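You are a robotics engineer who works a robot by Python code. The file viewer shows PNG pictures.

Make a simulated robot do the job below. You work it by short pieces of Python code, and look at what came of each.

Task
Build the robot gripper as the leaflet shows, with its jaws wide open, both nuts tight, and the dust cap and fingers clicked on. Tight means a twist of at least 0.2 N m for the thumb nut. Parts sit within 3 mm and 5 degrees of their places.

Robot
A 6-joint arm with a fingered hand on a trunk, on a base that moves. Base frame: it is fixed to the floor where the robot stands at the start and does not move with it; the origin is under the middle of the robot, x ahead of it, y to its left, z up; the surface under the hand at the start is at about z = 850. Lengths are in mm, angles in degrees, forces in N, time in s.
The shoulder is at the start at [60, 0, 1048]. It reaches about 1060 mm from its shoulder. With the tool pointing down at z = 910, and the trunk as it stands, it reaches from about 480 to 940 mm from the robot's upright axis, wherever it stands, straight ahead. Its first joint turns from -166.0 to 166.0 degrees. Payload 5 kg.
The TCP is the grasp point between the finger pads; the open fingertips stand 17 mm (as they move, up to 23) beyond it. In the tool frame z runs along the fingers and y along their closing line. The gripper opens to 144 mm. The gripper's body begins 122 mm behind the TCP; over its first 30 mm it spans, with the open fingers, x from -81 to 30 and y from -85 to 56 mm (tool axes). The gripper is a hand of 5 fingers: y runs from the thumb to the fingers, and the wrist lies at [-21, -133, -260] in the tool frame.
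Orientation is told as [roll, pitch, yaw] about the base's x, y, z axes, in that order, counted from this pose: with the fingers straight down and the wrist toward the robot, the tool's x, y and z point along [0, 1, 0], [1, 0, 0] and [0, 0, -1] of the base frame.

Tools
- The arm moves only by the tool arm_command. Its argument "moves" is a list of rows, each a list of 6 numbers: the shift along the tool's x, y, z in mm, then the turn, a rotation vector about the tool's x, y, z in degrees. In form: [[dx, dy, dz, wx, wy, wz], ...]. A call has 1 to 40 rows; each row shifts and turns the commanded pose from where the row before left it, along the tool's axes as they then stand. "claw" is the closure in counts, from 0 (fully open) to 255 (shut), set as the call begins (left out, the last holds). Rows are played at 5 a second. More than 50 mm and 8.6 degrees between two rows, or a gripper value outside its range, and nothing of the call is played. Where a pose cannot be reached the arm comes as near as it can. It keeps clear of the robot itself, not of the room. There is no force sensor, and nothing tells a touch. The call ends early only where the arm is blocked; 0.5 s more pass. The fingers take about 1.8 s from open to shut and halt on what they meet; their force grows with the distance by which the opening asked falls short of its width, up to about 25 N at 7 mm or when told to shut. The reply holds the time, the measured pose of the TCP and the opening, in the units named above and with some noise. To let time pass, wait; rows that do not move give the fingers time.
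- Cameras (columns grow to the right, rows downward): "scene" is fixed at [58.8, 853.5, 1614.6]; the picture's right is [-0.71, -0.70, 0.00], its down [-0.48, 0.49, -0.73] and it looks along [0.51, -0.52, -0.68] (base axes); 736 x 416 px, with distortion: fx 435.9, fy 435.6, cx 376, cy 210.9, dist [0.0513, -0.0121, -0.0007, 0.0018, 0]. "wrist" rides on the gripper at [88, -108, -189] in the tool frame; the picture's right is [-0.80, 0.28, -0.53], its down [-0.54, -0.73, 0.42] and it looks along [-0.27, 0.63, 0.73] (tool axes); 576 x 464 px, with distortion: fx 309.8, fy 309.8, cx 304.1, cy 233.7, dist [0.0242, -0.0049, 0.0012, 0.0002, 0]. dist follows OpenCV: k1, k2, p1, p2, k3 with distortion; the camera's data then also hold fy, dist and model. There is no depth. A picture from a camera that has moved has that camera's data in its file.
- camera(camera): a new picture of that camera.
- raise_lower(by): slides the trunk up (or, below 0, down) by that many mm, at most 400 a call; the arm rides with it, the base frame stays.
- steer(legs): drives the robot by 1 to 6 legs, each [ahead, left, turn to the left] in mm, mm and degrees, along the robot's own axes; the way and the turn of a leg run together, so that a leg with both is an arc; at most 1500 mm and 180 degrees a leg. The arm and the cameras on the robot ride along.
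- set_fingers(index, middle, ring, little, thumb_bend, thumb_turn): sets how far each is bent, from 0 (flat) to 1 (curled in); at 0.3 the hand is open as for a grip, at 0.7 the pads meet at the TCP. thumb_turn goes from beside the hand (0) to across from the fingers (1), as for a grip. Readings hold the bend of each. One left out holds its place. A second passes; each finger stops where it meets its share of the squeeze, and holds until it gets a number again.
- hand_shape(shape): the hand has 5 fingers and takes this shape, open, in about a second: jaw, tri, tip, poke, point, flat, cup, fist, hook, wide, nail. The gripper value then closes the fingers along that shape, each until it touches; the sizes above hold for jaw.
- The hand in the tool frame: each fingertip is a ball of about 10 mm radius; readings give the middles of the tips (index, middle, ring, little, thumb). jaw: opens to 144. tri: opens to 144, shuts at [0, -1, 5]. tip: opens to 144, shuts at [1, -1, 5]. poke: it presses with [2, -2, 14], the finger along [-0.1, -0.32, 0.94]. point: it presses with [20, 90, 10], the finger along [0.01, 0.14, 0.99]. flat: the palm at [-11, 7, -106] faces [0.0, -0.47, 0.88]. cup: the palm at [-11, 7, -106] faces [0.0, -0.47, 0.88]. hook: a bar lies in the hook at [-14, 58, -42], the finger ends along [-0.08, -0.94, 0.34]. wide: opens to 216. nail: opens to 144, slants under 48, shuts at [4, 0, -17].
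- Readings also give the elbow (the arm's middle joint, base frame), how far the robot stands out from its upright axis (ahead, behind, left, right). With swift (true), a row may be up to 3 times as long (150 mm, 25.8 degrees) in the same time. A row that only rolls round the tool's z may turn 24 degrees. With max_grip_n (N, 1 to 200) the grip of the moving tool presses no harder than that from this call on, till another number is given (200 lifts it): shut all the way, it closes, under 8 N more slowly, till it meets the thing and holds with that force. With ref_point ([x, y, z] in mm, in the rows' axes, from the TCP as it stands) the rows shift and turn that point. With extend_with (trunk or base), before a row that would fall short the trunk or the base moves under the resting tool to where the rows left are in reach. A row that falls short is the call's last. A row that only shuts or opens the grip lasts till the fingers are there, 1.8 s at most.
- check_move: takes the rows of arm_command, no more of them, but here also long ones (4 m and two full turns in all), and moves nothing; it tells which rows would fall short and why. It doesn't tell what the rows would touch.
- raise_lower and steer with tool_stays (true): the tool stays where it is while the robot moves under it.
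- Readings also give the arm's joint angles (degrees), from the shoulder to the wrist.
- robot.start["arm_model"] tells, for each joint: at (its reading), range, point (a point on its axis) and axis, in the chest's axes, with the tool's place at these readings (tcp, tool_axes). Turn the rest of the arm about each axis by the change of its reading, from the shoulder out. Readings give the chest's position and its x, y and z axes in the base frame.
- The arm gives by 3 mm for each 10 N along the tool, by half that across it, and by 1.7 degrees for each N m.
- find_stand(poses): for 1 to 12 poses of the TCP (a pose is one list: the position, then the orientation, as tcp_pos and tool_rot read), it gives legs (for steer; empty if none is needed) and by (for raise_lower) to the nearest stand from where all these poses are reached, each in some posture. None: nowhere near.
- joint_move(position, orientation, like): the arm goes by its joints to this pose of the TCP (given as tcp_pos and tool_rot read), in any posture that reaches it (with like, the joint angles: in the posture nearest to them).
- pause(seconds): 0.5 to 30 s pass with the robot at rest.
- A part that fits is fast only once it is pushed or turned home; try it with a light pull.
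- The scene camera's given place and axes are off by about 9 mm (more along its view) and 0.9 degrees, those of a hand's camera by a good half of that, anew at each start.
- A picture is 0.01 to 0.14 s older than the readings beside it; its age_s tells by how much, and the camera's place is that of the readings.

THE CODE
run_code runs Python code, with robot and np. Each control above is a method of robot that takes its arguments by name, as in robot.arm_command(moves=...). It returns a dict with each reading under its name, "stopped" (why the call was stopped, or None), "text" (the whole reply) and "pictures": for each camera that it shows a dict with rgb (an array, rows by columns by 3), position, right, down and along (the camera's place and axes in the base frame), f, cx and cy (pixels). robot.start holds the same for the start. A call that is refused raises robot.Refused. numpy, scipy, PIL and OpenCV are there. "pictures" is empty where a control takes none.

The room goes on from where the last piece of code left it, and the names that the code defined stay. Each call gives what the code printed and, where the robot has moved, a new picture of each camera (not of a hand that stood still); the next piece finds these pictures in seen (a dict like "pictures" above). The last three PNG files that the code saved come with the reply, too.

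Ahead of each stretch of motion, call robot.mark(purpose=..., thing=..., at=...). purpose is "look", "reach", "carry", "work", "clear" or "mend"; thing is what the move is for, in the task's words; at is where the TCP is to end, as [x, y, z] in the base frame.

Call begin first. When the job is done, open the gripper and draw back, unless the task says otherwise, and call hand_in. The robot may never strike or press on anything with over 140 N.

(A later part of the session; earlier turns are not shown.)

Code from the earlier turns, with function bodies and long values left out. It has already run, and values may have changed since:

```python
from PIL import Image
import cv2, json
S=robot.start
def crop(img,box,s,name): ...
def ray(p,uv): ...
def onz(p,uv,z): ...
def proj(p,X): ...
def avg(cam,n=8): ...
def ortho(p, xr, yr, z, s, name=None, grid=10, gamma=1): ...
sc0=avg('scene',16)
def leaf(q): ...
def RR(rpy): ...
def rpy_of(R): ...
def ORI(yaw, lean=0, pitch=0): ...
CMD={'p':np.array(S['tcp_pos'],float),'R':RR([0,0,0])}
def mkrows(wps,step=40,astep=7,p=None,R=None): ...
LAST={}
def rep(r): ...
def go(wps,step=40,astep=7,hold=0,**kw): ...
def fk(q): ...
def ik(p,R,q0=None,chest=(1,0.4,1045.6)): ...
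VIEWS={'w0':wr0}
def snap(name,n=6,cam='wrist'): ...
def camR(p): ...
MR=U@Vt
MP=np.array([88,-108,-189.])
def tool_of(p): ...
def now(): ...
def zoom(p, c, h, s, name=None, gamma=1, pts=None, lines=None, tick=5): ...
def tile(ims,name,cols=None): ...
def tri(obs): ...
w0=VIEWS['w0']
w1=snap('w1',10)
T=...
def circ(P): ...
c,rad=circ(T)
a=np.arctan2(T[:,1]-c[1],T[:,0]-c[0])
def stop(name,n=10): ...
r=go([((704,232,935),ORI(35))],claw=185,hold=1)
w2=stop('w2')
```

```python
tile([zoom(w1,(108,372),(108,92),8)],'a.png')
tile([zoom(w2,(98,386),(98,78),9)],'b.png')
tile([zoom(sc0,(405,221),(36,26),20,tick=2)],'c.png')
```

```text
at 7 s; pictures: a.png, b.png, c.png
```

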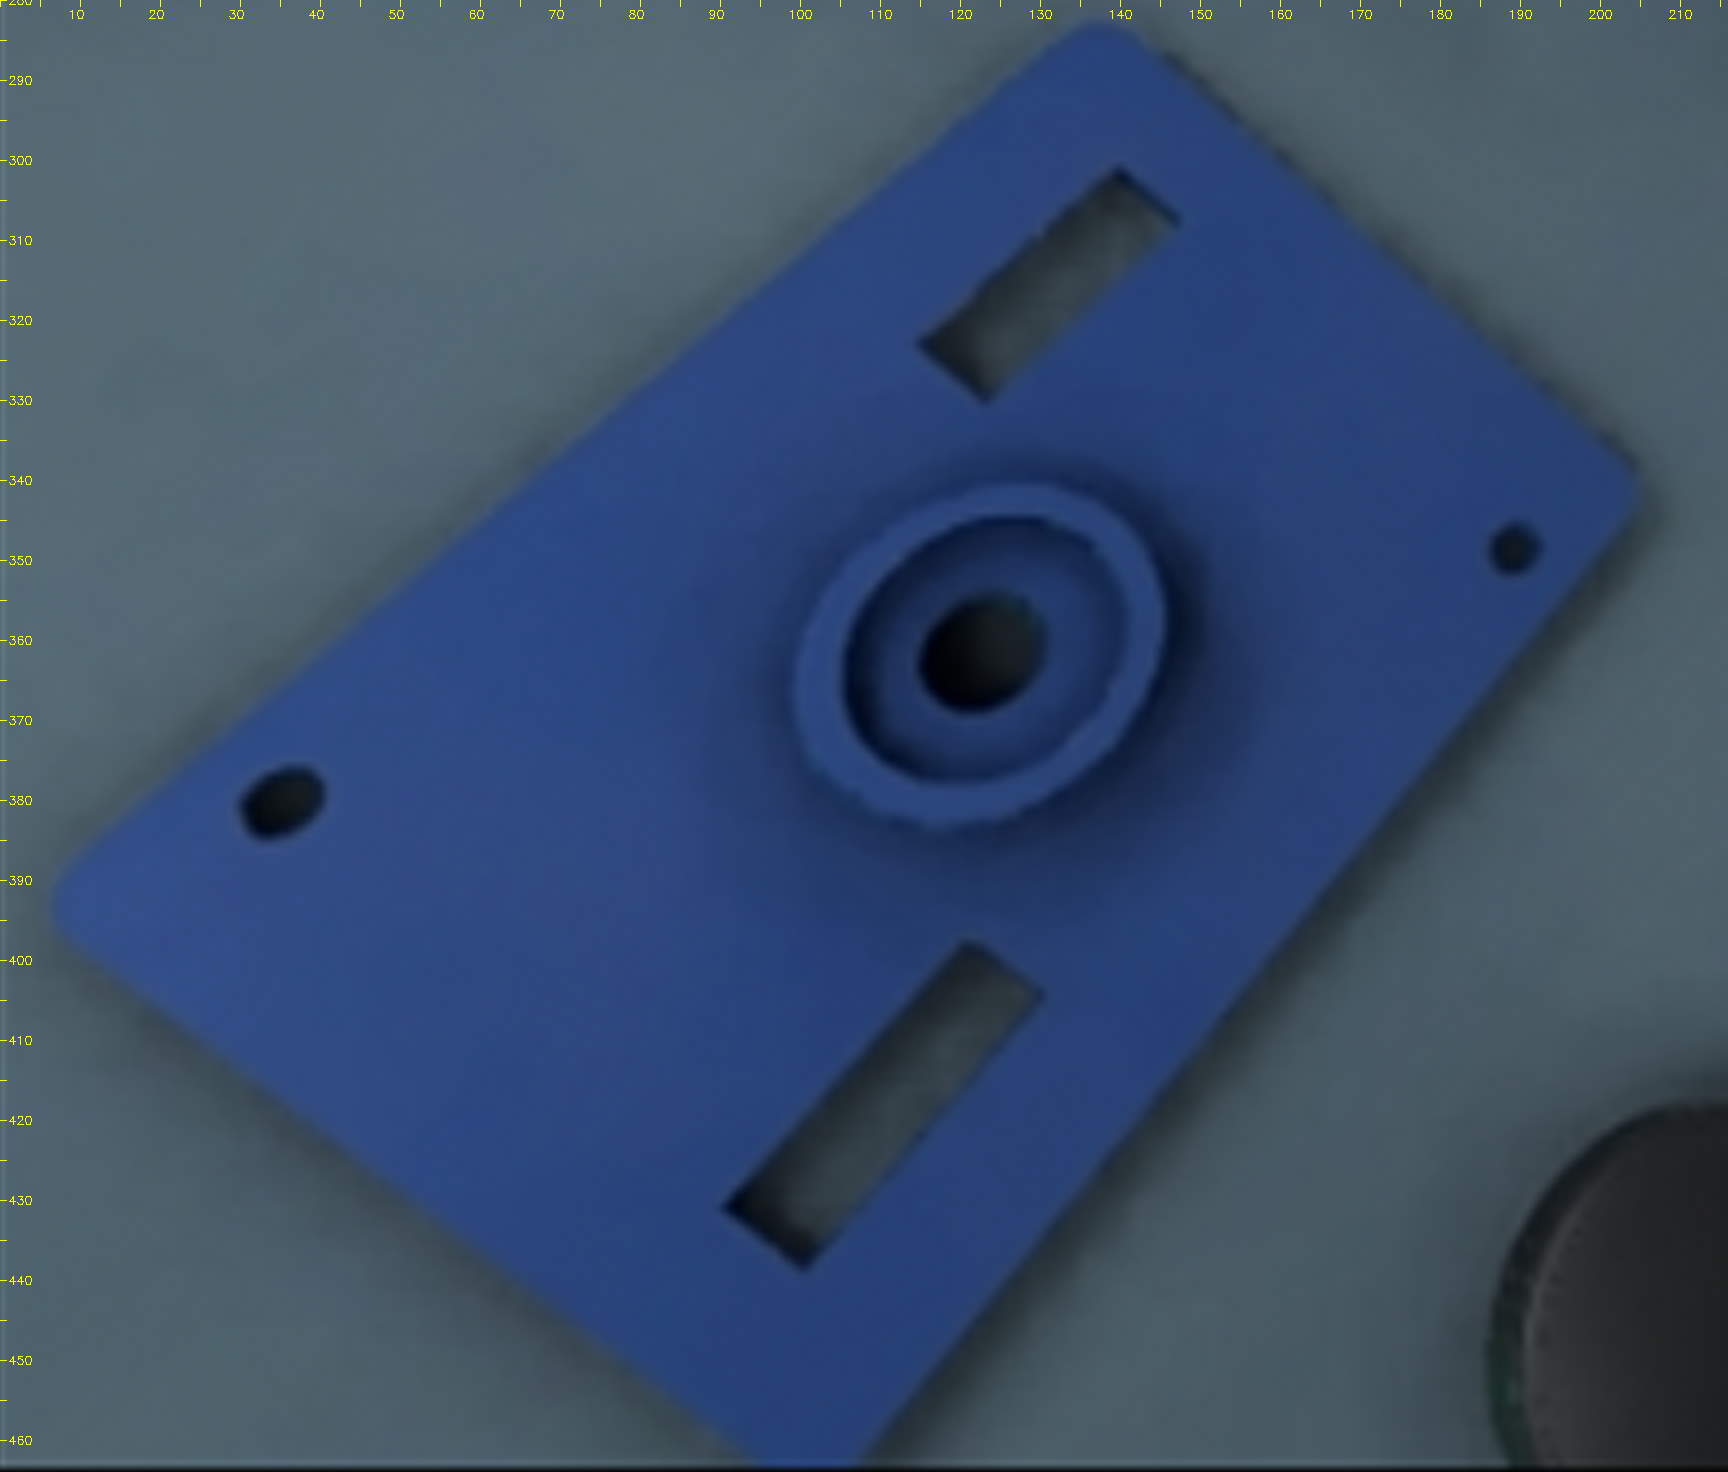

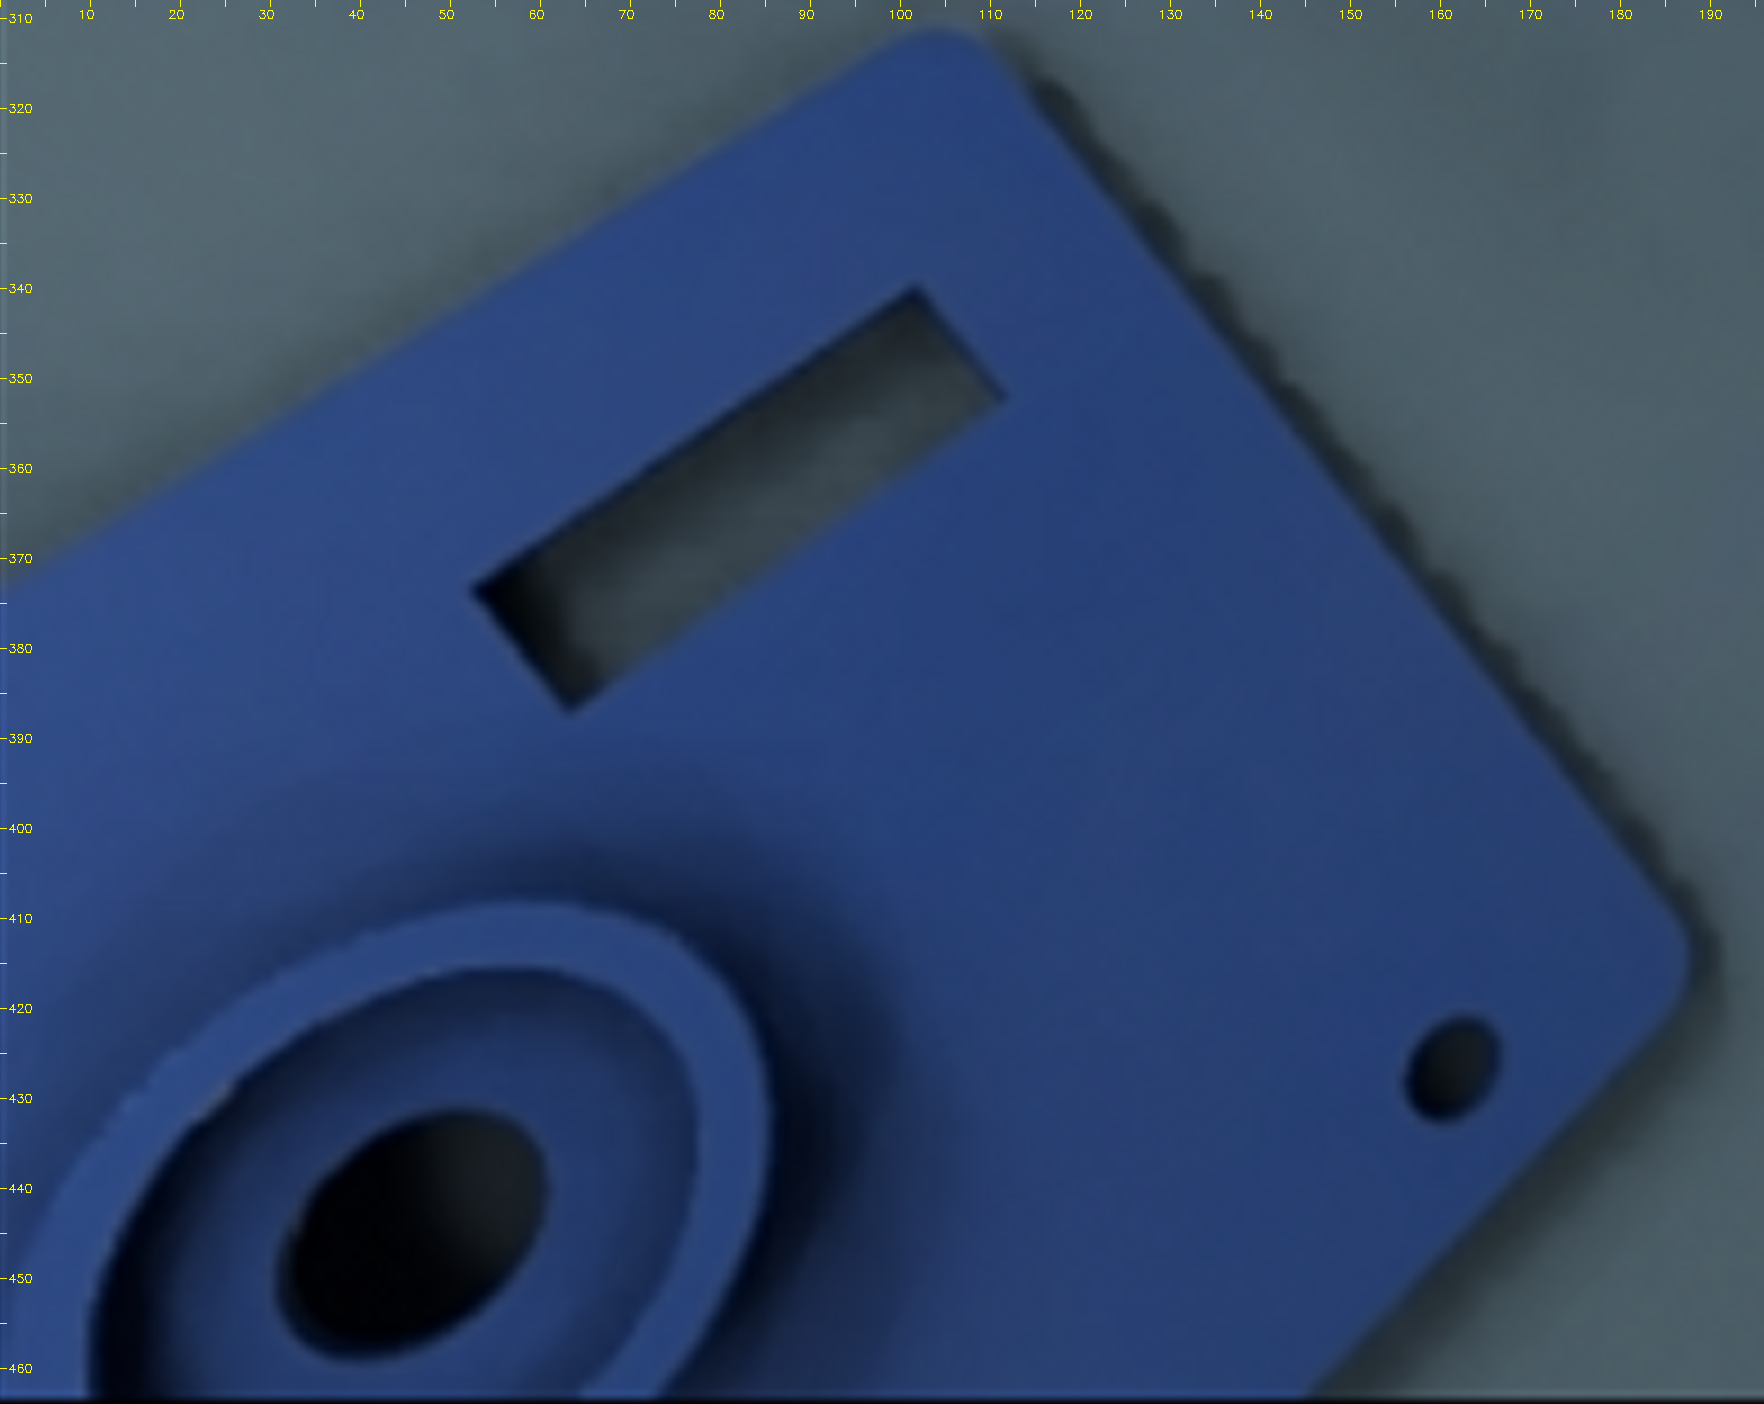

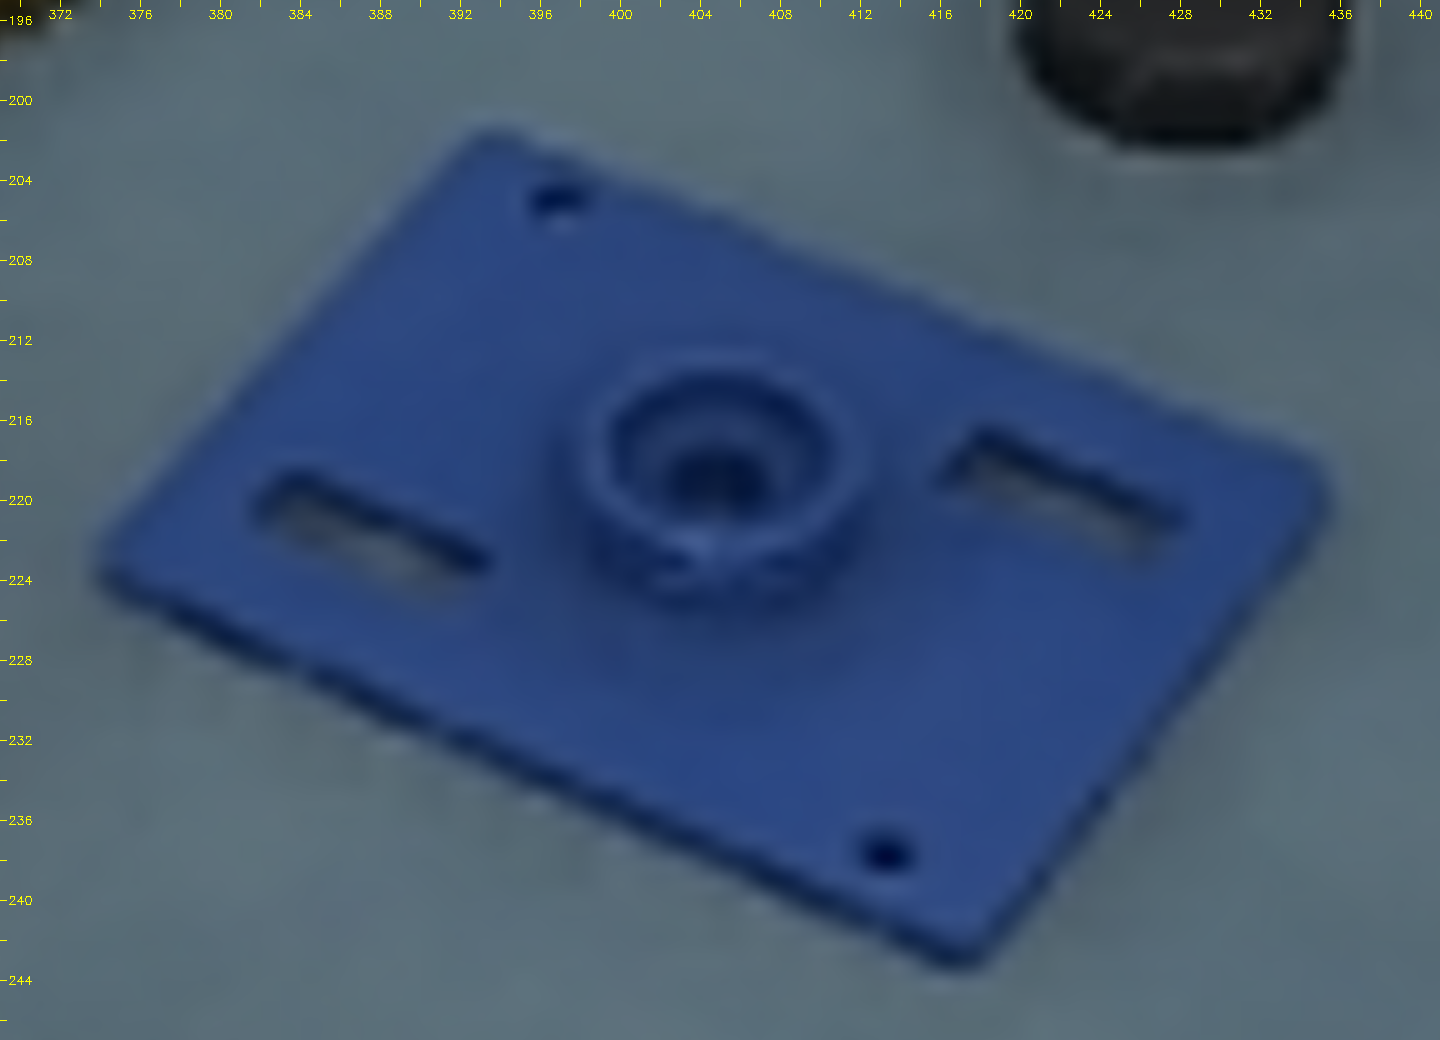

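```python
tile([zoom(w2,(50,75),(50,75),9),zoom(w2,(95,230),(50,75),9)],'a.png')
tile([zoom(w0,(40,48),(36,30),12),zoom(w1,(260,165),(36,30),12),zoom(w2,(299,175),(36,30),12),zoom(w0,(18,195),(36,30),12)],'b.png',2)
tile([zoom(w2,(265,328),(36,30),12),zoom(w2,(303,268),(36,30),12),zoom(w1,(307,258),(36,30),12),zoom(sc0,(335,232),(36,30),12)],'c.png',2)
```

```text
at 7 s; pictures: a.png, b.png, c.png
```

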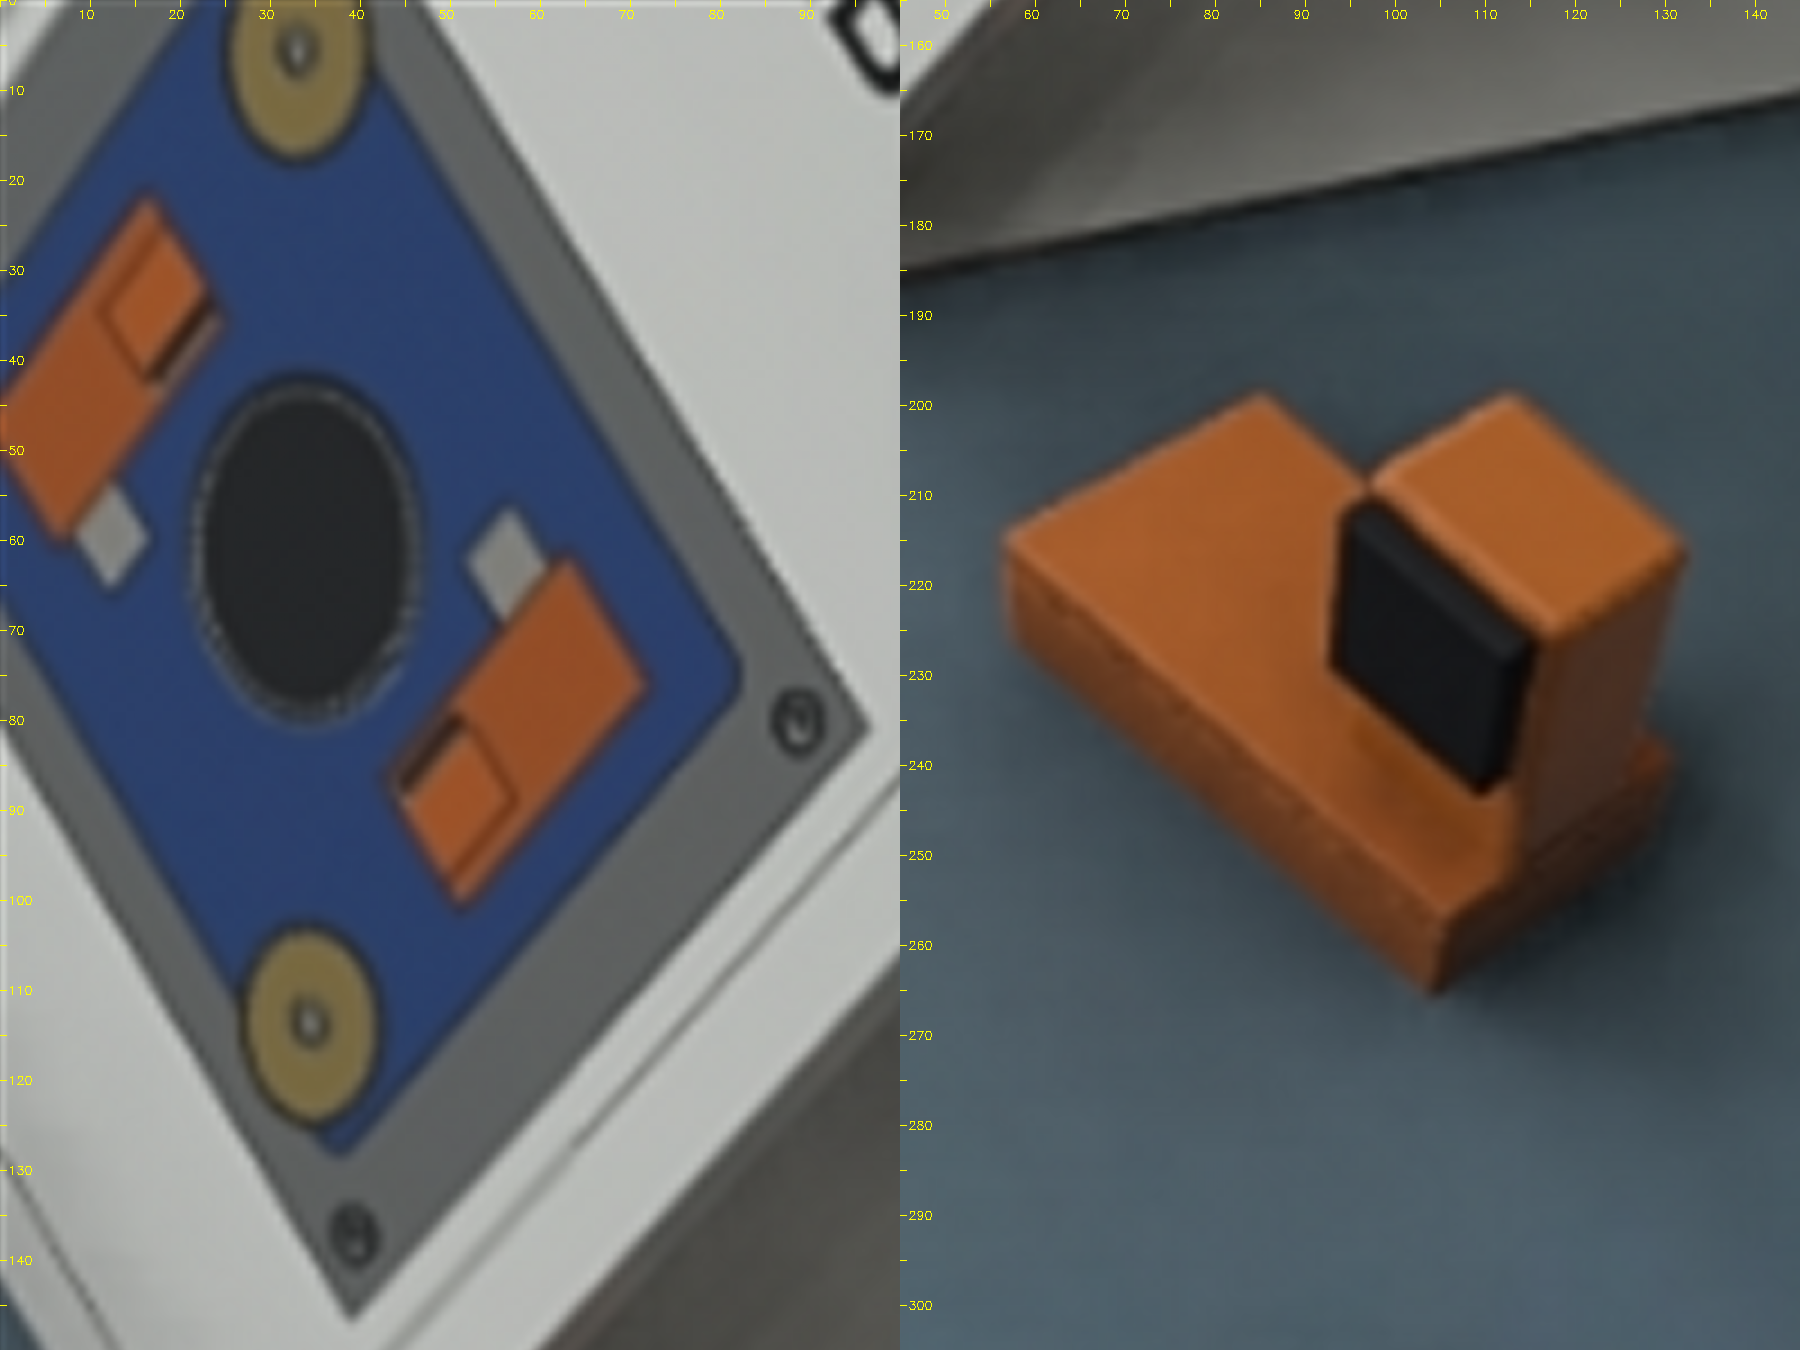

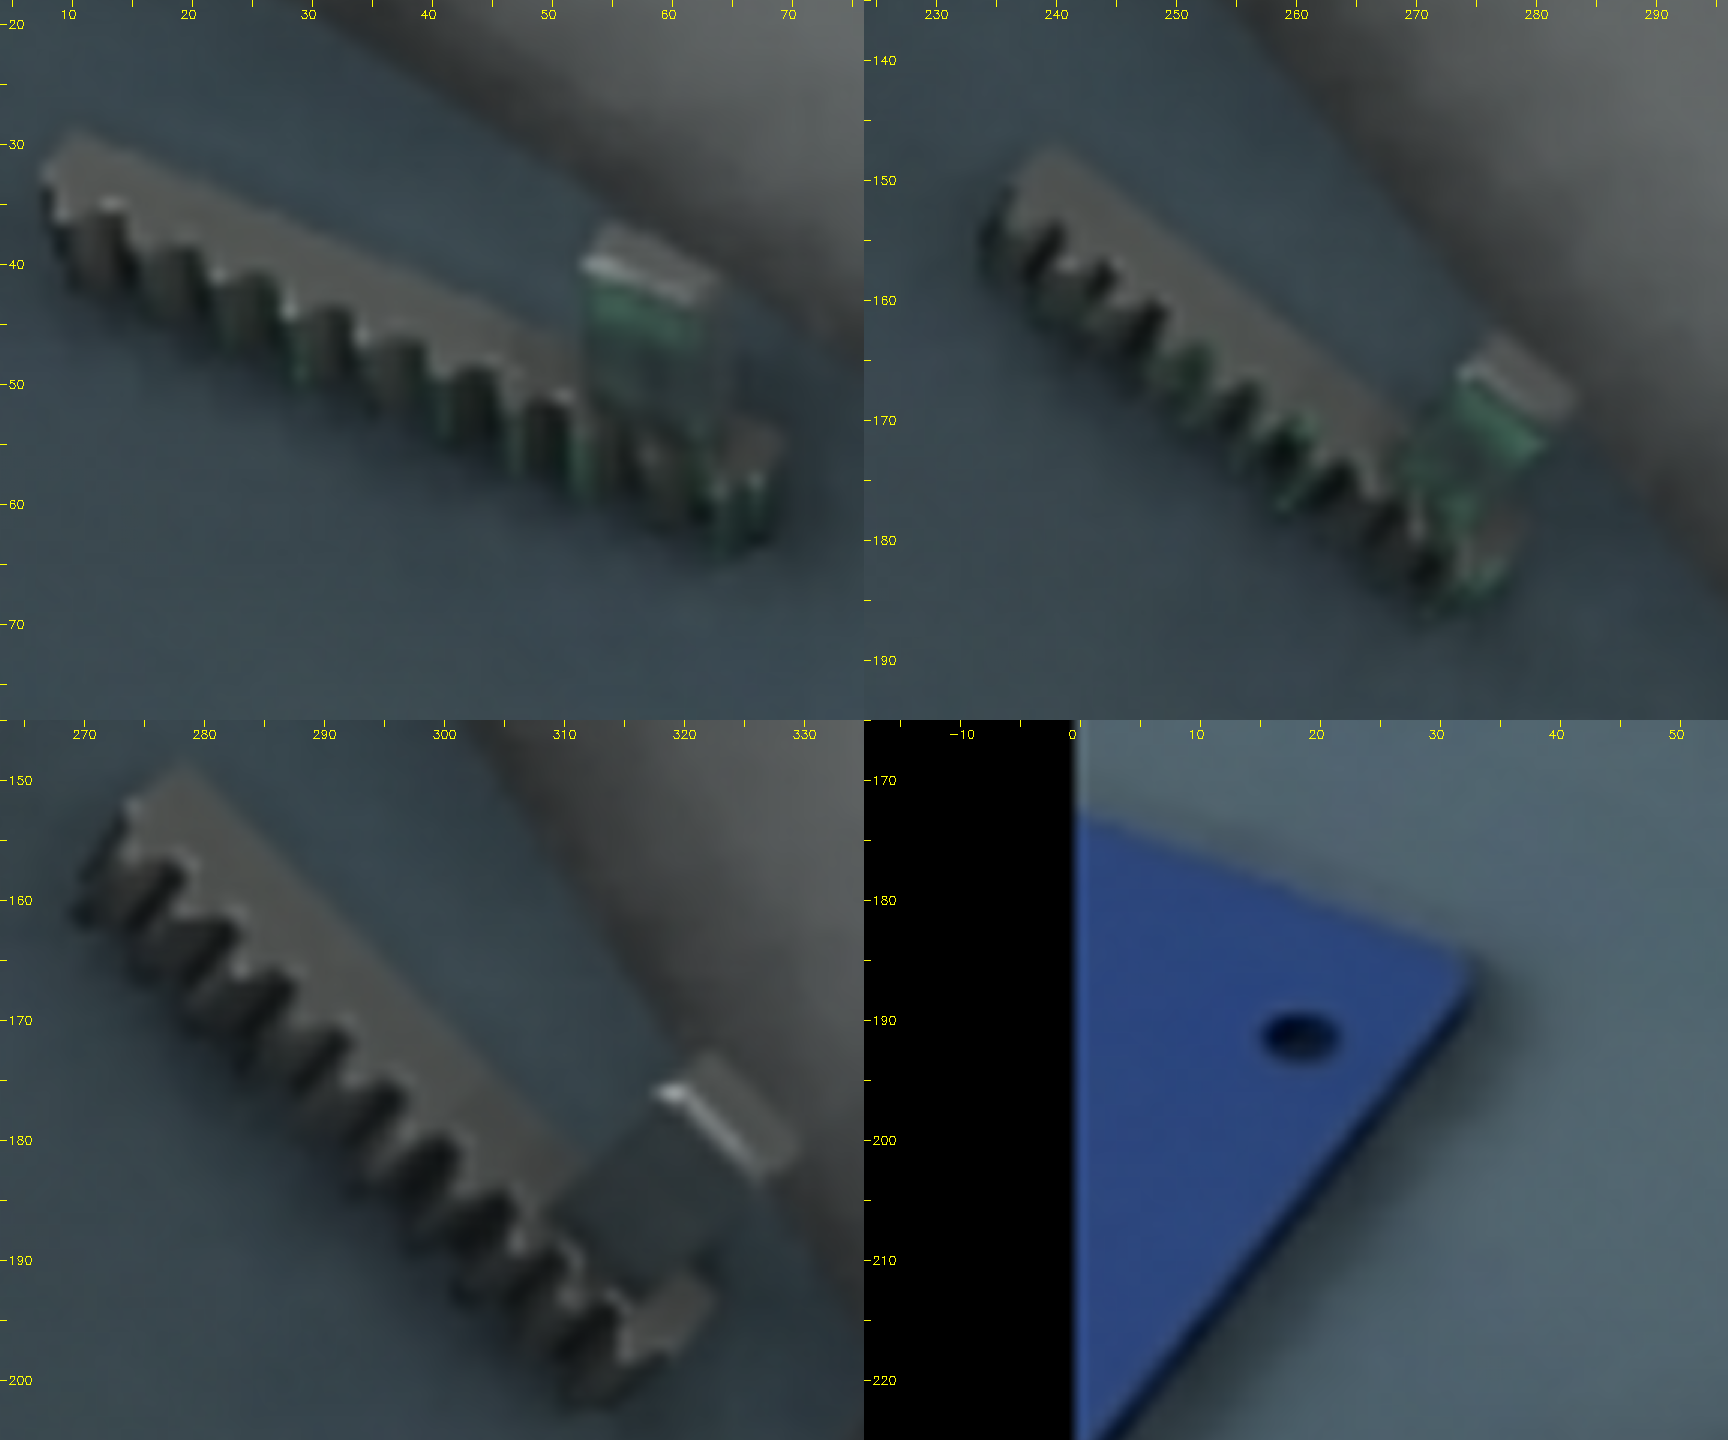

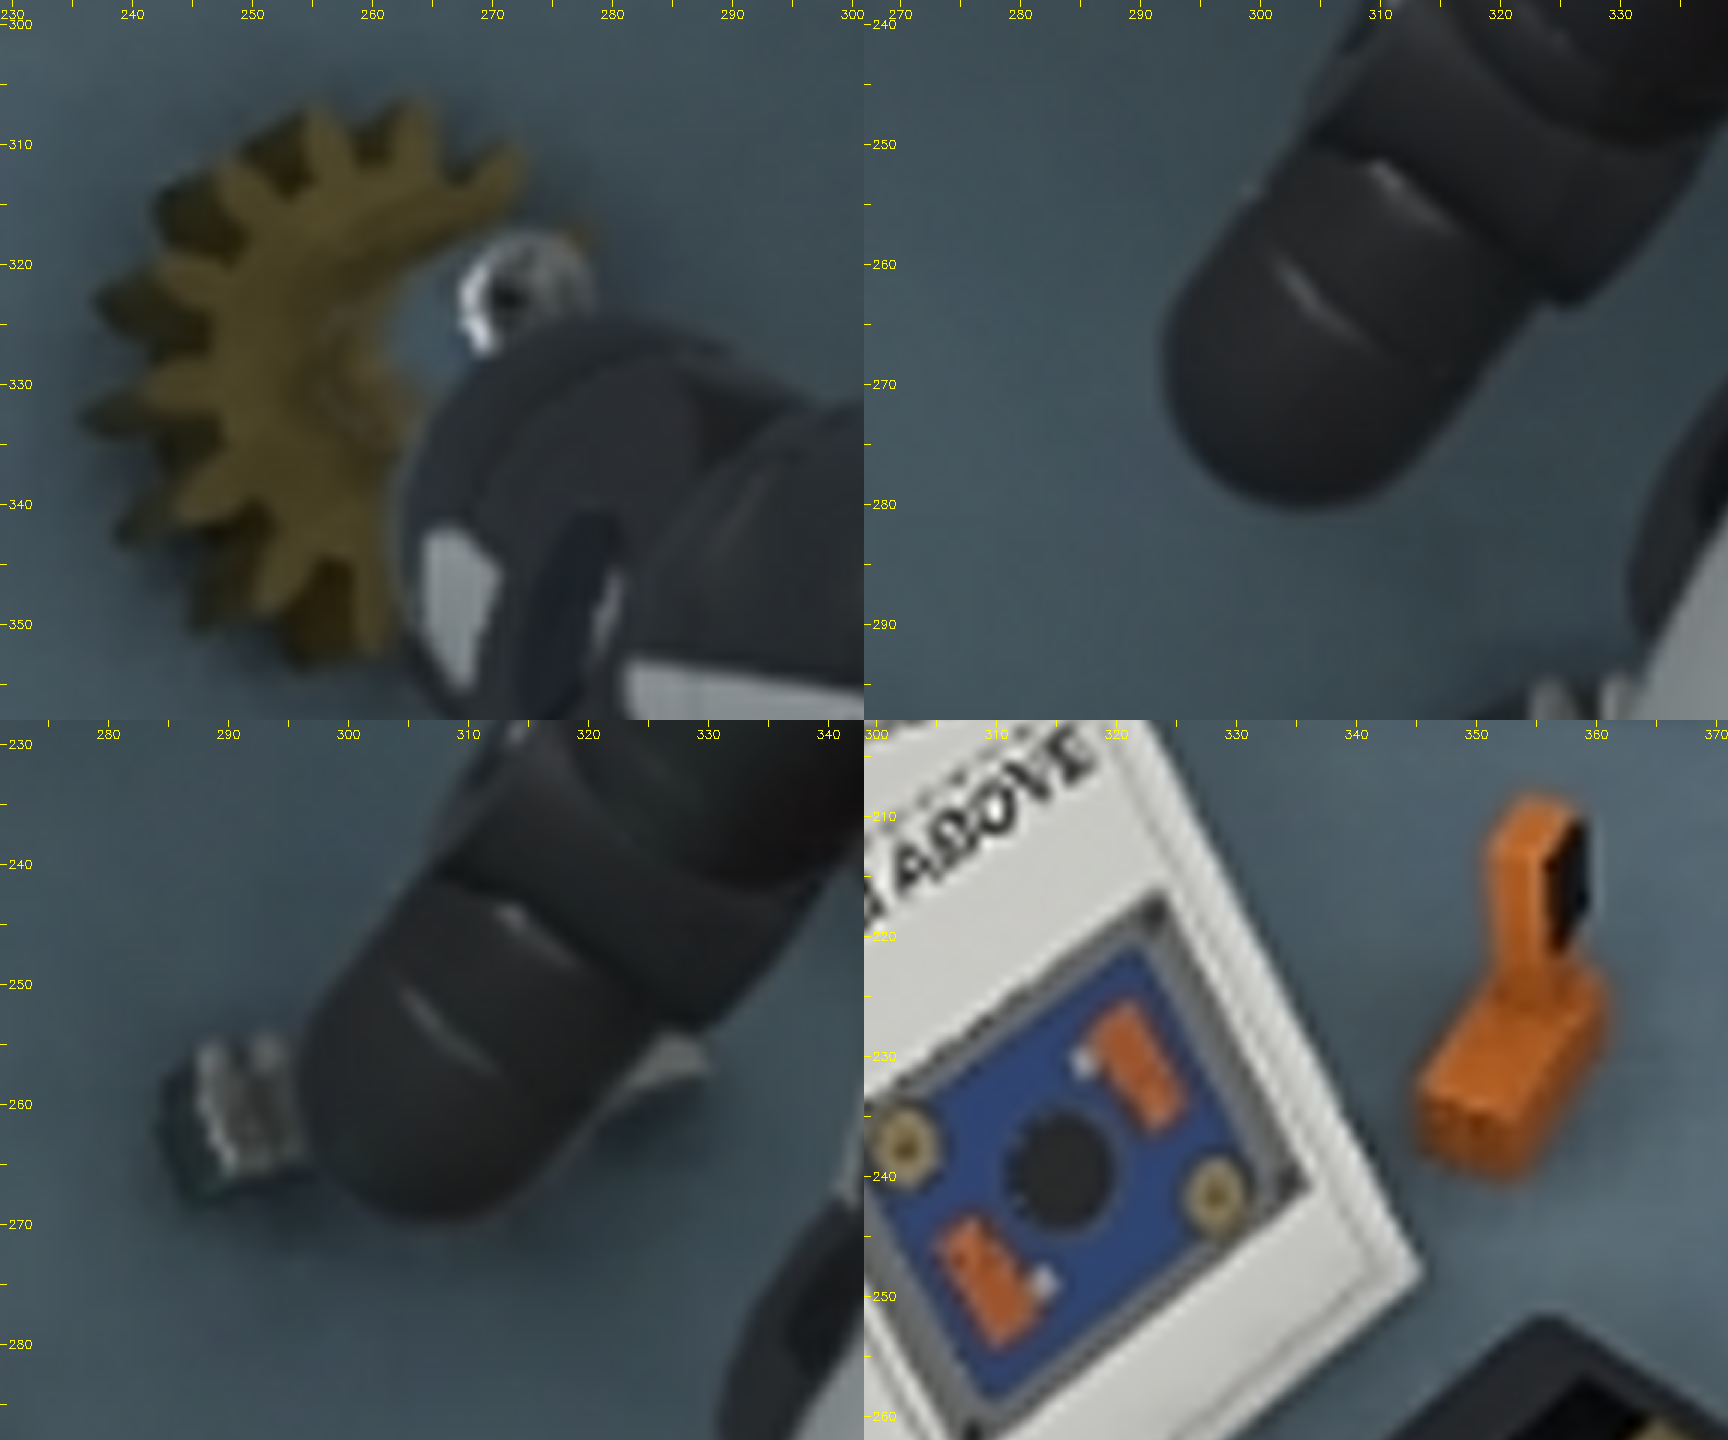

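```python
w0['t'],w0['Rt']=tool_of(w0); w0['read']=S
w1['t'],w1['Rt']=tool_of(w1); w1['read']={'tcp_pos':[637.6,191.0,1031.8],'tool_rot':[-0.1,-0.2,25.0]}
PAR={}; PRI={}
def par(n,v,sd=None,reset=False):
    if n not in PAR or reset: PAR[n]=np.array(v,float).reshape(-1)
    if sd is not None: PRI[n]=(np.array(v,float).reshape(-1),np.broadcast_to(np.array(sd,float),np.array(v).reshape(-1).shape).copy())
def rv(v): return cv2.Rodrigues(np.radians(np.array(v,float)))[0]
par('mount',[0]*6,[4,4,4,.5,.5,.5]); par('scene',[0]*6,[9,9,12,.9,.9,.9])
USE={'read':0.0}
def tool(v,P=PAR):
    p=VIEWS[v]; d=P.get('d_'+v,np.zeros(6))
    t=p['t']+USE['read']*(np.array(p['read']['tcp_pos'])-p['t'])
    return t+d[:3], rv(d[3:])@p['Rt']
def cam(v,P=PAR):
    p=VIEWS[v]; q={k:p[k] for k in('f','fy','cx','cy','dist','rgb')}
    if v[0]=='s':
        m=P['scene']; R=rv(m[3:])@camR(p); q['position']=p['position']+m[:3]
    else:
        t,Rt=tool(v,P); m=P['mount']; R=Rt@rv(m[3:])@MR; q['position']=t+Rt@(MP+m[:3])
    q['right'],q['down'],q['along']=R.T; return q
def vdeps(v): return ['scene'] if v[0]=='s' else ['mount','d_'+v]
def solve(blocks,free=None,it=8,huber=2.0,verbose=True):
    # blocks: (name,deps,fun(P)->normalised residuals)
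    names=sorted({d for b in blocks for d in b[1] if d in PAR and (free is None or d in free)})
    off={};n=0
    for k in names: off[k]=n; n+=len(PAR[k])
    for _ in range(it):
        H=np.zeros((n,n));g=np.zeros(n);cost=0
        for nm,deps,f in blocks:
            ds=[d for d in dict.fromkeys(deps) if d in off]
            if not ds: continue
            r=np.ravel(f(PAR)); 
            if not len(r): continue
            J=[];ix=[]
            for d in ds:
                for i in range(len(PAR[d])):
                    o=PAR[d][i]; PAR[d][i]=o+1e-3; J.append((np.ravel(f(PAR))-r)/1e-3); PAR[d][i]=o; ix.append(off[d]+i)
            J=np.array(J).T; w=1/(1+(r/huber)**2) if _>0 or it<4 else np.minimum(1,huber/np.maximum(abs(r),1e-9))
            H[np.ix_(ix,ix)]+=J.T@(J*w[:,None]); g[ix]+=J.T@(r*w); cost+=(huber**2*np.log1p((r/huber)**2)).sum()
        for k in names:
            s=slice(off[k],off[k]+len(PAR[k]))
            if k in PRI:
                m,sd=PRI[k]; H[s,s]+=np.diag(1/sd**2); g[s]+=(PAR[k]-m)/sd**2; cost+=(((PAR[k]-m)/sd)**2).sum()
            else: H[s,s]+=np.eye(len(PAR[k]))*1e-5
        dx=-np.linalg.solve(H,g)
        for k in names: PAR[k]+=dx[off[k]:off[k]+len(PAR[k])]
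    C=np.sqrt(np.diag(np.linalg.inv(H)))
    global SD; SD={k:C[off[k]:off[k]+len(PAR[k])] for k in names}
    if verbose: print('cost',round(cost,1))
    return cost
def show(*ks):
    for k in ks: print(k,PAR[k].round(2),'+-',SD[k].round(2) if k in SD else '')
np.set_printoptions(suppress=True,linewidth=170)
PTS={'hole1':{'w0':(18.4,191.4),'w1':(189.3,348.7),'w2':(161.4,426.8),'s0':(397.0,205.2)},
'hole2':{'w1':(35.4,380.3),'s0':(413.3,237.7)},
'sa':{'w1':(140,300.6),'w2':(101.8,339.4),'s0':(381.2,220.6)},'sb':{'w1':(148,307.5),'w2':(112.2,352),'s0':(383.6,218.2)},
'sc':{'w1':(114.2,323),'w2':(52,373.5),'s0':(391.3,225.6)},'sd':{'w1':(123.3,330.8),'w2':(63.2,387.5),'s0':(393.9,223.0)},
'se':{'w1':(121.2,397.2),'s0':(415.6,219)},'sf':{'w1':(131,404.3),'s0':(418.2,216.1)},'sg':{'w1':(100.6,439.2),'s0':(428.7,221)},'sh':{'w1':(90,430.8),'s0':(426.3,223.6)},
'l1':{'w1':(49.2,76.6),'w2':(33.0,5.6),'s0':(302.5,237.5)},'l2':{'w1':(62.3,152.9),'w2':(34.5,113.5),'s0':(328.3,241.7)},
'l3':{'w1':(107.8,128.3),'w2':(96.8,81.0),'s0':(323.8,216.2)},'l4':{'w1':(69.6,176),'w2':(39.2,146.8),'s0':(336.2,241.1)},
'l5':{'w1':(101.8,127.5),'w2':(88.7,80.2)},'l6':{'w1':(68.8,169.2),'w2':(39.4,137.3)},
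'f1':{'w1':(91.2,222.2),'w2':(56.3,215)},'f2':{'w1':(107.2,208),'w2':(85,198.3)},'f3':{'w1':(133.3,206.5),'w2':(113,198.3)},'f4':{'w1':(148,216.5),'w2':(132.8,216)},'f5':{'w1':(128.5,253),'w2':(104.5,265.8)},
'r2c':{'w0':(10.3,28.4),'w1':(239.4,146.6),'w2':(278.4,147.8)},'r2p':{'w0':(58.3,39.8),'w1':(278.3,167.2),'w2':(323.8,177.8)},
'shaft':{'w0':(57.8,131.8),'w1':(253.3,277.1),'w2':(273.0,322.7),'s0':(365.5,184.2)}}
TIPS=[('w1',[1.5,39.2,6.0],(307.8,258.3)),('w2',[0,28.4,5.5],(303.9,268.3))]
def ptblocks():
    B=[]
    for k,o in PTS.items():
        if 'p_'+k not in PAR: par('p_'+k,tri([(cam(v),uv) for v,uv in o.items()])[0])
        for v,uv in o.items():
            B.append((k+'@'+v,['p_'+k]+vdeps(v),lambda P,k=k,v=v,uv=uv:(proj(cam(v,P),P['p_'+k])-uv)/0.3))
    for v,x,uv in TIPS:
        B.append(('tip@'+v,['mount'],lambda P,v=v,x=x,uv=uv:(proj(cam(v,P),tool(v,P)[0]+tool(v,P)[1]@x)-uv)/0.7))
    return B
for u in (1,0):
    USE['read']=u; B=ptblocks(); solve(B,it=12); show('mount','scene','p_shaft','p_hole1','p_hole2','p_f5','p_r2c','p_r2p')
    print({b[0]:(b[2](PAR)*.3).round(1).tolist() for b in B if abs(b[2](PAR)).max()>1.6})
```

```text
cost 64.4
mount [-1.5   0.19 -6.71  0.9  -0.27  0.33] +- [1.48 1.24 2.22 0.09 0.1  0.11]
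scene [-3.35 -0.65  6.99 -0.59 -0.21 -0.58] +- [6.16 5.06 5.24 0.31 0.42 0.24]
p_shaft [692.58 223.89 900.32] +- [1.91 0.49 2.48]
p_hole1 [598.83 203.9  872.14] +- [1.9  0.48 2.76]
p_hole2 [493.49 262.71 870.02] +- [1.73 0.54 2.82]
p_f5 [609.31 326.08 862.71] +- [1.73 0.95 3.43]
p_r2c [818.48 393.11 881.8 ] +- [2.13 1.15 2.35]
p_r2p [837.02 332.52 903.44] +- [2.16 0.85 2.33]
{'hole1@w0': [2.0, 0.0], 'hole1@w1': [-0.2, -0.7], 'sa@w1': [-0.2, -0.6], 'l5@w1': [-0.3, 0.5], 'shaft@w0': [0.6, -0.4], 'shaft@w1': [-0.9, -0.5], 'tip@w2': [0.6, 0.2]}
cost 40.4
mount [-3.38 -2.4   2.28 -0.61 -0.86 -0.37] +- [1.35 1.21 2.03 0.09 0.09 0.1 ]
scene [ -2.89 -13.87  -6.91  -0.5   -0.51   0.13] +- [5.98 5.   5.11 0.3  0.41 0.24]
p_shaft [702.69 222.49 892.06] +- [1.84 0.49 2.28]
p_hole1 [608.27 201.63 863.15] +- [1.79 0.44 2.4 ]
p_hole2 [502.55 259.49 861.87] +- [1.67 0.51 2.56]
p_f5 [617.62 324.5  854.26] +- [1.65 0.95 3.18]
p_r2c [832.64 397.77 872.4 ] +- [2.19 1.27 2.32]
p_r2p [849.72 335.22 897.25] +- [2.21 0.92 2.24]
{'r2c@w2': [-0.3, 0.8], 'r2p@w1': [0.4, -0.5]}
at 7 s; pictures: none, as the robot has not moved
```

```python
from scipy.ndimage import map_coordinates, gaussian_filter1d
def rz(a): a=np.radians(a); return np.array([[np.cos(a),-np.sin(a),0],[np.sin(a),np.cos(a),0],[0,0,1]])
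def seg(a,b,n=20,m=0.08):
    t=np.linspace(m,1-m,n)[:,None]; return np.array(a,float)*(1-t)+np.array(b,float)*t
def ring(c,r,n=40,a0=0,a1=360):
    a=np.radians(np.linspace(a0,a1,n,endpoint=(a1-a0)<360)); return np.array(c,float)+np.c_[r*np.cos(a),r*np.sin(a),0*a]
def rect(x0,x1,y0,y1,z,n=12,m=.12):
    c=[(x0,y0,z),(x1,y0,z),(x1,y1,z),(x0,y1,z)]; return [seg(c[i],c[(i+1)%4],n,m) for i in range(4)]
def place(X,q):
    q=np.asarray(q); R=rz(q[3]) if len(q)==4 else rv([q[4],q[5],0])@rz(q[3]); return X@R.T+q[:3]
def feat(img,mode):
    f=img.astype(float)
    if mode=='rgb': return f
    if mode=='blue': return (f[...,2]-f[...,1])[...,None]
    if mode=='yel': return (f[...,0]-f[...,2])[...,None]
    if mode=='gray': return f.mean(2)[...,None]
    if mode=='red': return (f[...,0]-f[...,1])[...,None]
def edges(v,curves,rng=2.5,mode='rgb',mask=None,thr=4,pol=0):
    # returns idx, measured points, normals for the concatenated curves
    c=cam(v); F=feat(c['rgb'],mode); H,W=F.shape[:2]; idx=[];pts=[];nrm=[];o=0
    s=np.arange(-rng-1.5,rng+1.51,0.25)
    for X in curves:
        uv=proj(c,X).reshape(-1,2); t=np.gradient(uv,axis=0); t/=np.linalg.norm(t,axis=1,keepdims=True)+1e-9; n=np.c_[t[:,1],-t[:,0]]
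        last=None
        for i in range(len(uv)):
            u=uv[i]
            if not(3<u[0]<W-4 and 3<u[1]<H-4) or (X[i]-c['position'])@c['along']<20: continue
            if mask is not None and not mask(u): continue
            if last is not None and np.linalg.norm(u-last)<0.9: continue
            last=u
            pr=np.mean([[map_coordinates(F[...,k],(u+s[:,None]*n[i]+d*t[i])[:,::-1].T,order=1,mode='nearest') for k in range(F.shape[2])] for d in(-.6,0,.6)],0)
            g=gaussian_filter1d(pr,2.0,axis=1,order=1)*4
            g=np.linalg.norm(g,axis=0) if pol==0 else np.maximum(pol*g[0],0)
            gg=g.copy(); gg[abs(s)>rng]=0; j=gg.argmax()
            if g[j]<thr or g[j]<g[j-1] or g[j]<g[j+1]: continue
            d=s[j]+0.25*0.5*(g[j-1]-g[j+1])/(g[j-1]-2*g[j]+g[j+1]-1e-9)
            idx.append(o+i);pts.append(u+d*n[i]);nrm.append(n[i])
        o+=len(X)
    return np.array(idx,int),np.array(pts).reshape(-1,2),np.array(nrm).reshape(-1,2)
EB={}
def eblock(name,v,deps,model,sig=0.5,**kw):
    idx,pts,n=edges(v,model(PAR),**kw)
    def f(P):
        if not len(idx): return np.zeros(0)
        X=np.concatenate(model(P))[idx]; return ((proj(cam(v,P),X).reshape(-1,2)-pts)*n).sum(1)/sig
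    EB[name+'@'+v]=(name+'@'+v,deps+vdeps(v),f,pts,sig); return EB[name+'@'+v][:3]
def overlay(v,curves,c=None,h=None,s=8,gamma=1,pts=None):
    cm=cam(v); L=[proj(cm,X).reshape(-1,2) for X in curves]; A=np.concatenate(L)
    if c is None: c=(A.min(0)+A.max(0))/2
    if h is None: h=tuple(((A.max(0)-A.min(0))/2+8).astype(int))
    return zoom(cm,c,h,s,gamma=gamma,lines=L,pts=pts)
def stats(pref=''):
    print({k:(len(b[3]),round(float(np.median(abs(b[2](PAR)))*b[4]),2)) for k,b in EB.items() if k.startswith(pref) and len(b[3])})
# cover: pose at its top face; x = long axis
h1,h2=PAR['p_hole1'],PAR['p_hole2']; d=PAR['p_sa']+PAR['p_sb']-PAR['p_sc']-PAR['p_sd']; yaw=np.degrees(np.arctan2(d[1],d[0])); cc=(h1+h2)/2
loc=lambda X:(X-cc)@rz(yaw)
print(yaw,cc,[loc(PAR['p_'+k]).round(1) for k in('hole1','sa','sb','sc','sd','se','sf','sg','sh')])
print([loc(x).round(1) for x in onz(cam('w1'),[(70,335),(172,309),(160,400),(50,426),(146,358),(141,358)],cc[2])])
```

```text
12.226745393576376 [555.41261771 230.55783016 862.50977416] [array([ 45.5, -39.5,   0.6]), array([49.4, 31.6,  0.9]), array([49.7, 20.7,  0.3]), array([20. , 31.7, -0.9]), array([19.9, 20.6, -1. ]), array([-20. , -20.9,  -0.5]), array([-19.8, -31.6,   1.2]), array([-49.4, -31.8,  -0.9]), array([-49.3, -20.6,  -0.9])]
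[array([-8.8, 49.7,  0. ]), array([63.9,  2.4,  0. ]), array([ -3.8, -49.6,   0. ]), array([-61.1,   5.2,   0. ]), array([ 14.5, -13.1,   0. ]), array([11.9, -9.7,  0. ])]
at 7 s; pictures: none, as the robot has not moved
```

```python
par('cov',[*cc,yaw],reset=True)
par('covd',[62.5,49.7,45.5,39.5,3.3,20,49.5,20.7,31.7,18,13.7,12,6.2,4],[3]*14,reset=True)
def cover_loc(d,which='all'):
    L,W,hx,hy,hr,s0,s1,t0,t1,ro,ri,bh,cr,ch=d
    C=[]
    if which in('all','plate'):
        C+=rect(-L,L,-W,W,0,60,.07)+[ring((hx,-hy,0),hr,20),ring((-hx,hy,0),hr,20)]+rect(s0,s1,t0,t1,0,20)+rect(-s1,-s0,-t1,-t0,0,20)
    if which in('all','boss'): C+=[ring((0,0,bh),ro,80),ring((0,0,bh),ri,70),ring((0,0,ch),cr,40)]
    return C
mcov=lambda P,w='all':[place(X,P['cov']) for X in cover_loc(P['covd'],w)]
def gear_loc(r=20,z=0,n=14,tipw=1.0,rr=14.5,rootw=2.5):
    C=[]
    for k in range(n):
        R=rz(360/n*k)
        for s in(1,-1): C.append(seg((rr+1,s*rootw,z),(r,s*tipw,z),5,.1)@R.T)
        C.append(seg((r,-tipw,z),(r,tipw,z),3,.25)@R.T)
    return C
def ptsz(): pass
T=onz(cam('w1'),[(239.5,269.5),(245.5,268.5),(251.5,270),(259.5,280),(260.5,286.5),(258,292.5),(253,297),(246.7,298.5),(240,297),(234.5,292),(231,285.5),(230.7,278.5),(234,273)],870)
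c,rad=circ(T); a=np.arctan2(T[:,1]-c[1],T[:,0]-c[0]); ph=np.degrees(np.angle(np.exp(14j*a).mean())/14); print(c,rad,ph)
par('pin',[*PAR['p_shaft'][:2],870,ph],reset=True); par('pind',[20,1.0,2.4,22,5],[.05,.5,.5,3,1],reset=True)
def pin_loc(d,top=True): return gear_loc(d[0],0,14,d[1],14.5,d[2])+([ring((0,0,d[3]),d[4],30)] if top else [])
mpin=lambda P,top=True:[place(X,P['pin']) for X in pin_loc(P['pind'],top)]
tile([overlay('w1',mcov(PAR),s=4),overlay('w2',mcov(PAR),c=(100,380),h=(100,85),s=4),overlay('s0',mcov(PAR),s=10),overlay('w2',mpin(PAR),s=10),overlay('w1',mpin(PAR),s=12),overlay('w0',mpin(PAR),s=12)],'a.png',3)
tile([zoom(w0,(340,222),(46,36),12),zoom(w0,(250,435),(46,28),12)],'b.png')
```

```text
[702.92603366 221.84499913] 19.69802843105282 2.4855776343028575
at 7 s; pictures: none, as the robot has not moved
```

```python
import os; print(os.listdir('.'))
Image.open('a.png').save('a1.png'); Image.open('b.png').save('b1.png')
```

```text
['now.json', '.link', 'leaf.png', '.new', 'parts.png', 'a.png', '.mark', 'c.png', '.shown', 'printed.txt', 'o2.png', 'pics', 'o.png', 'b.png']
at 7 s; pictures: none, as the robot has not moved
```

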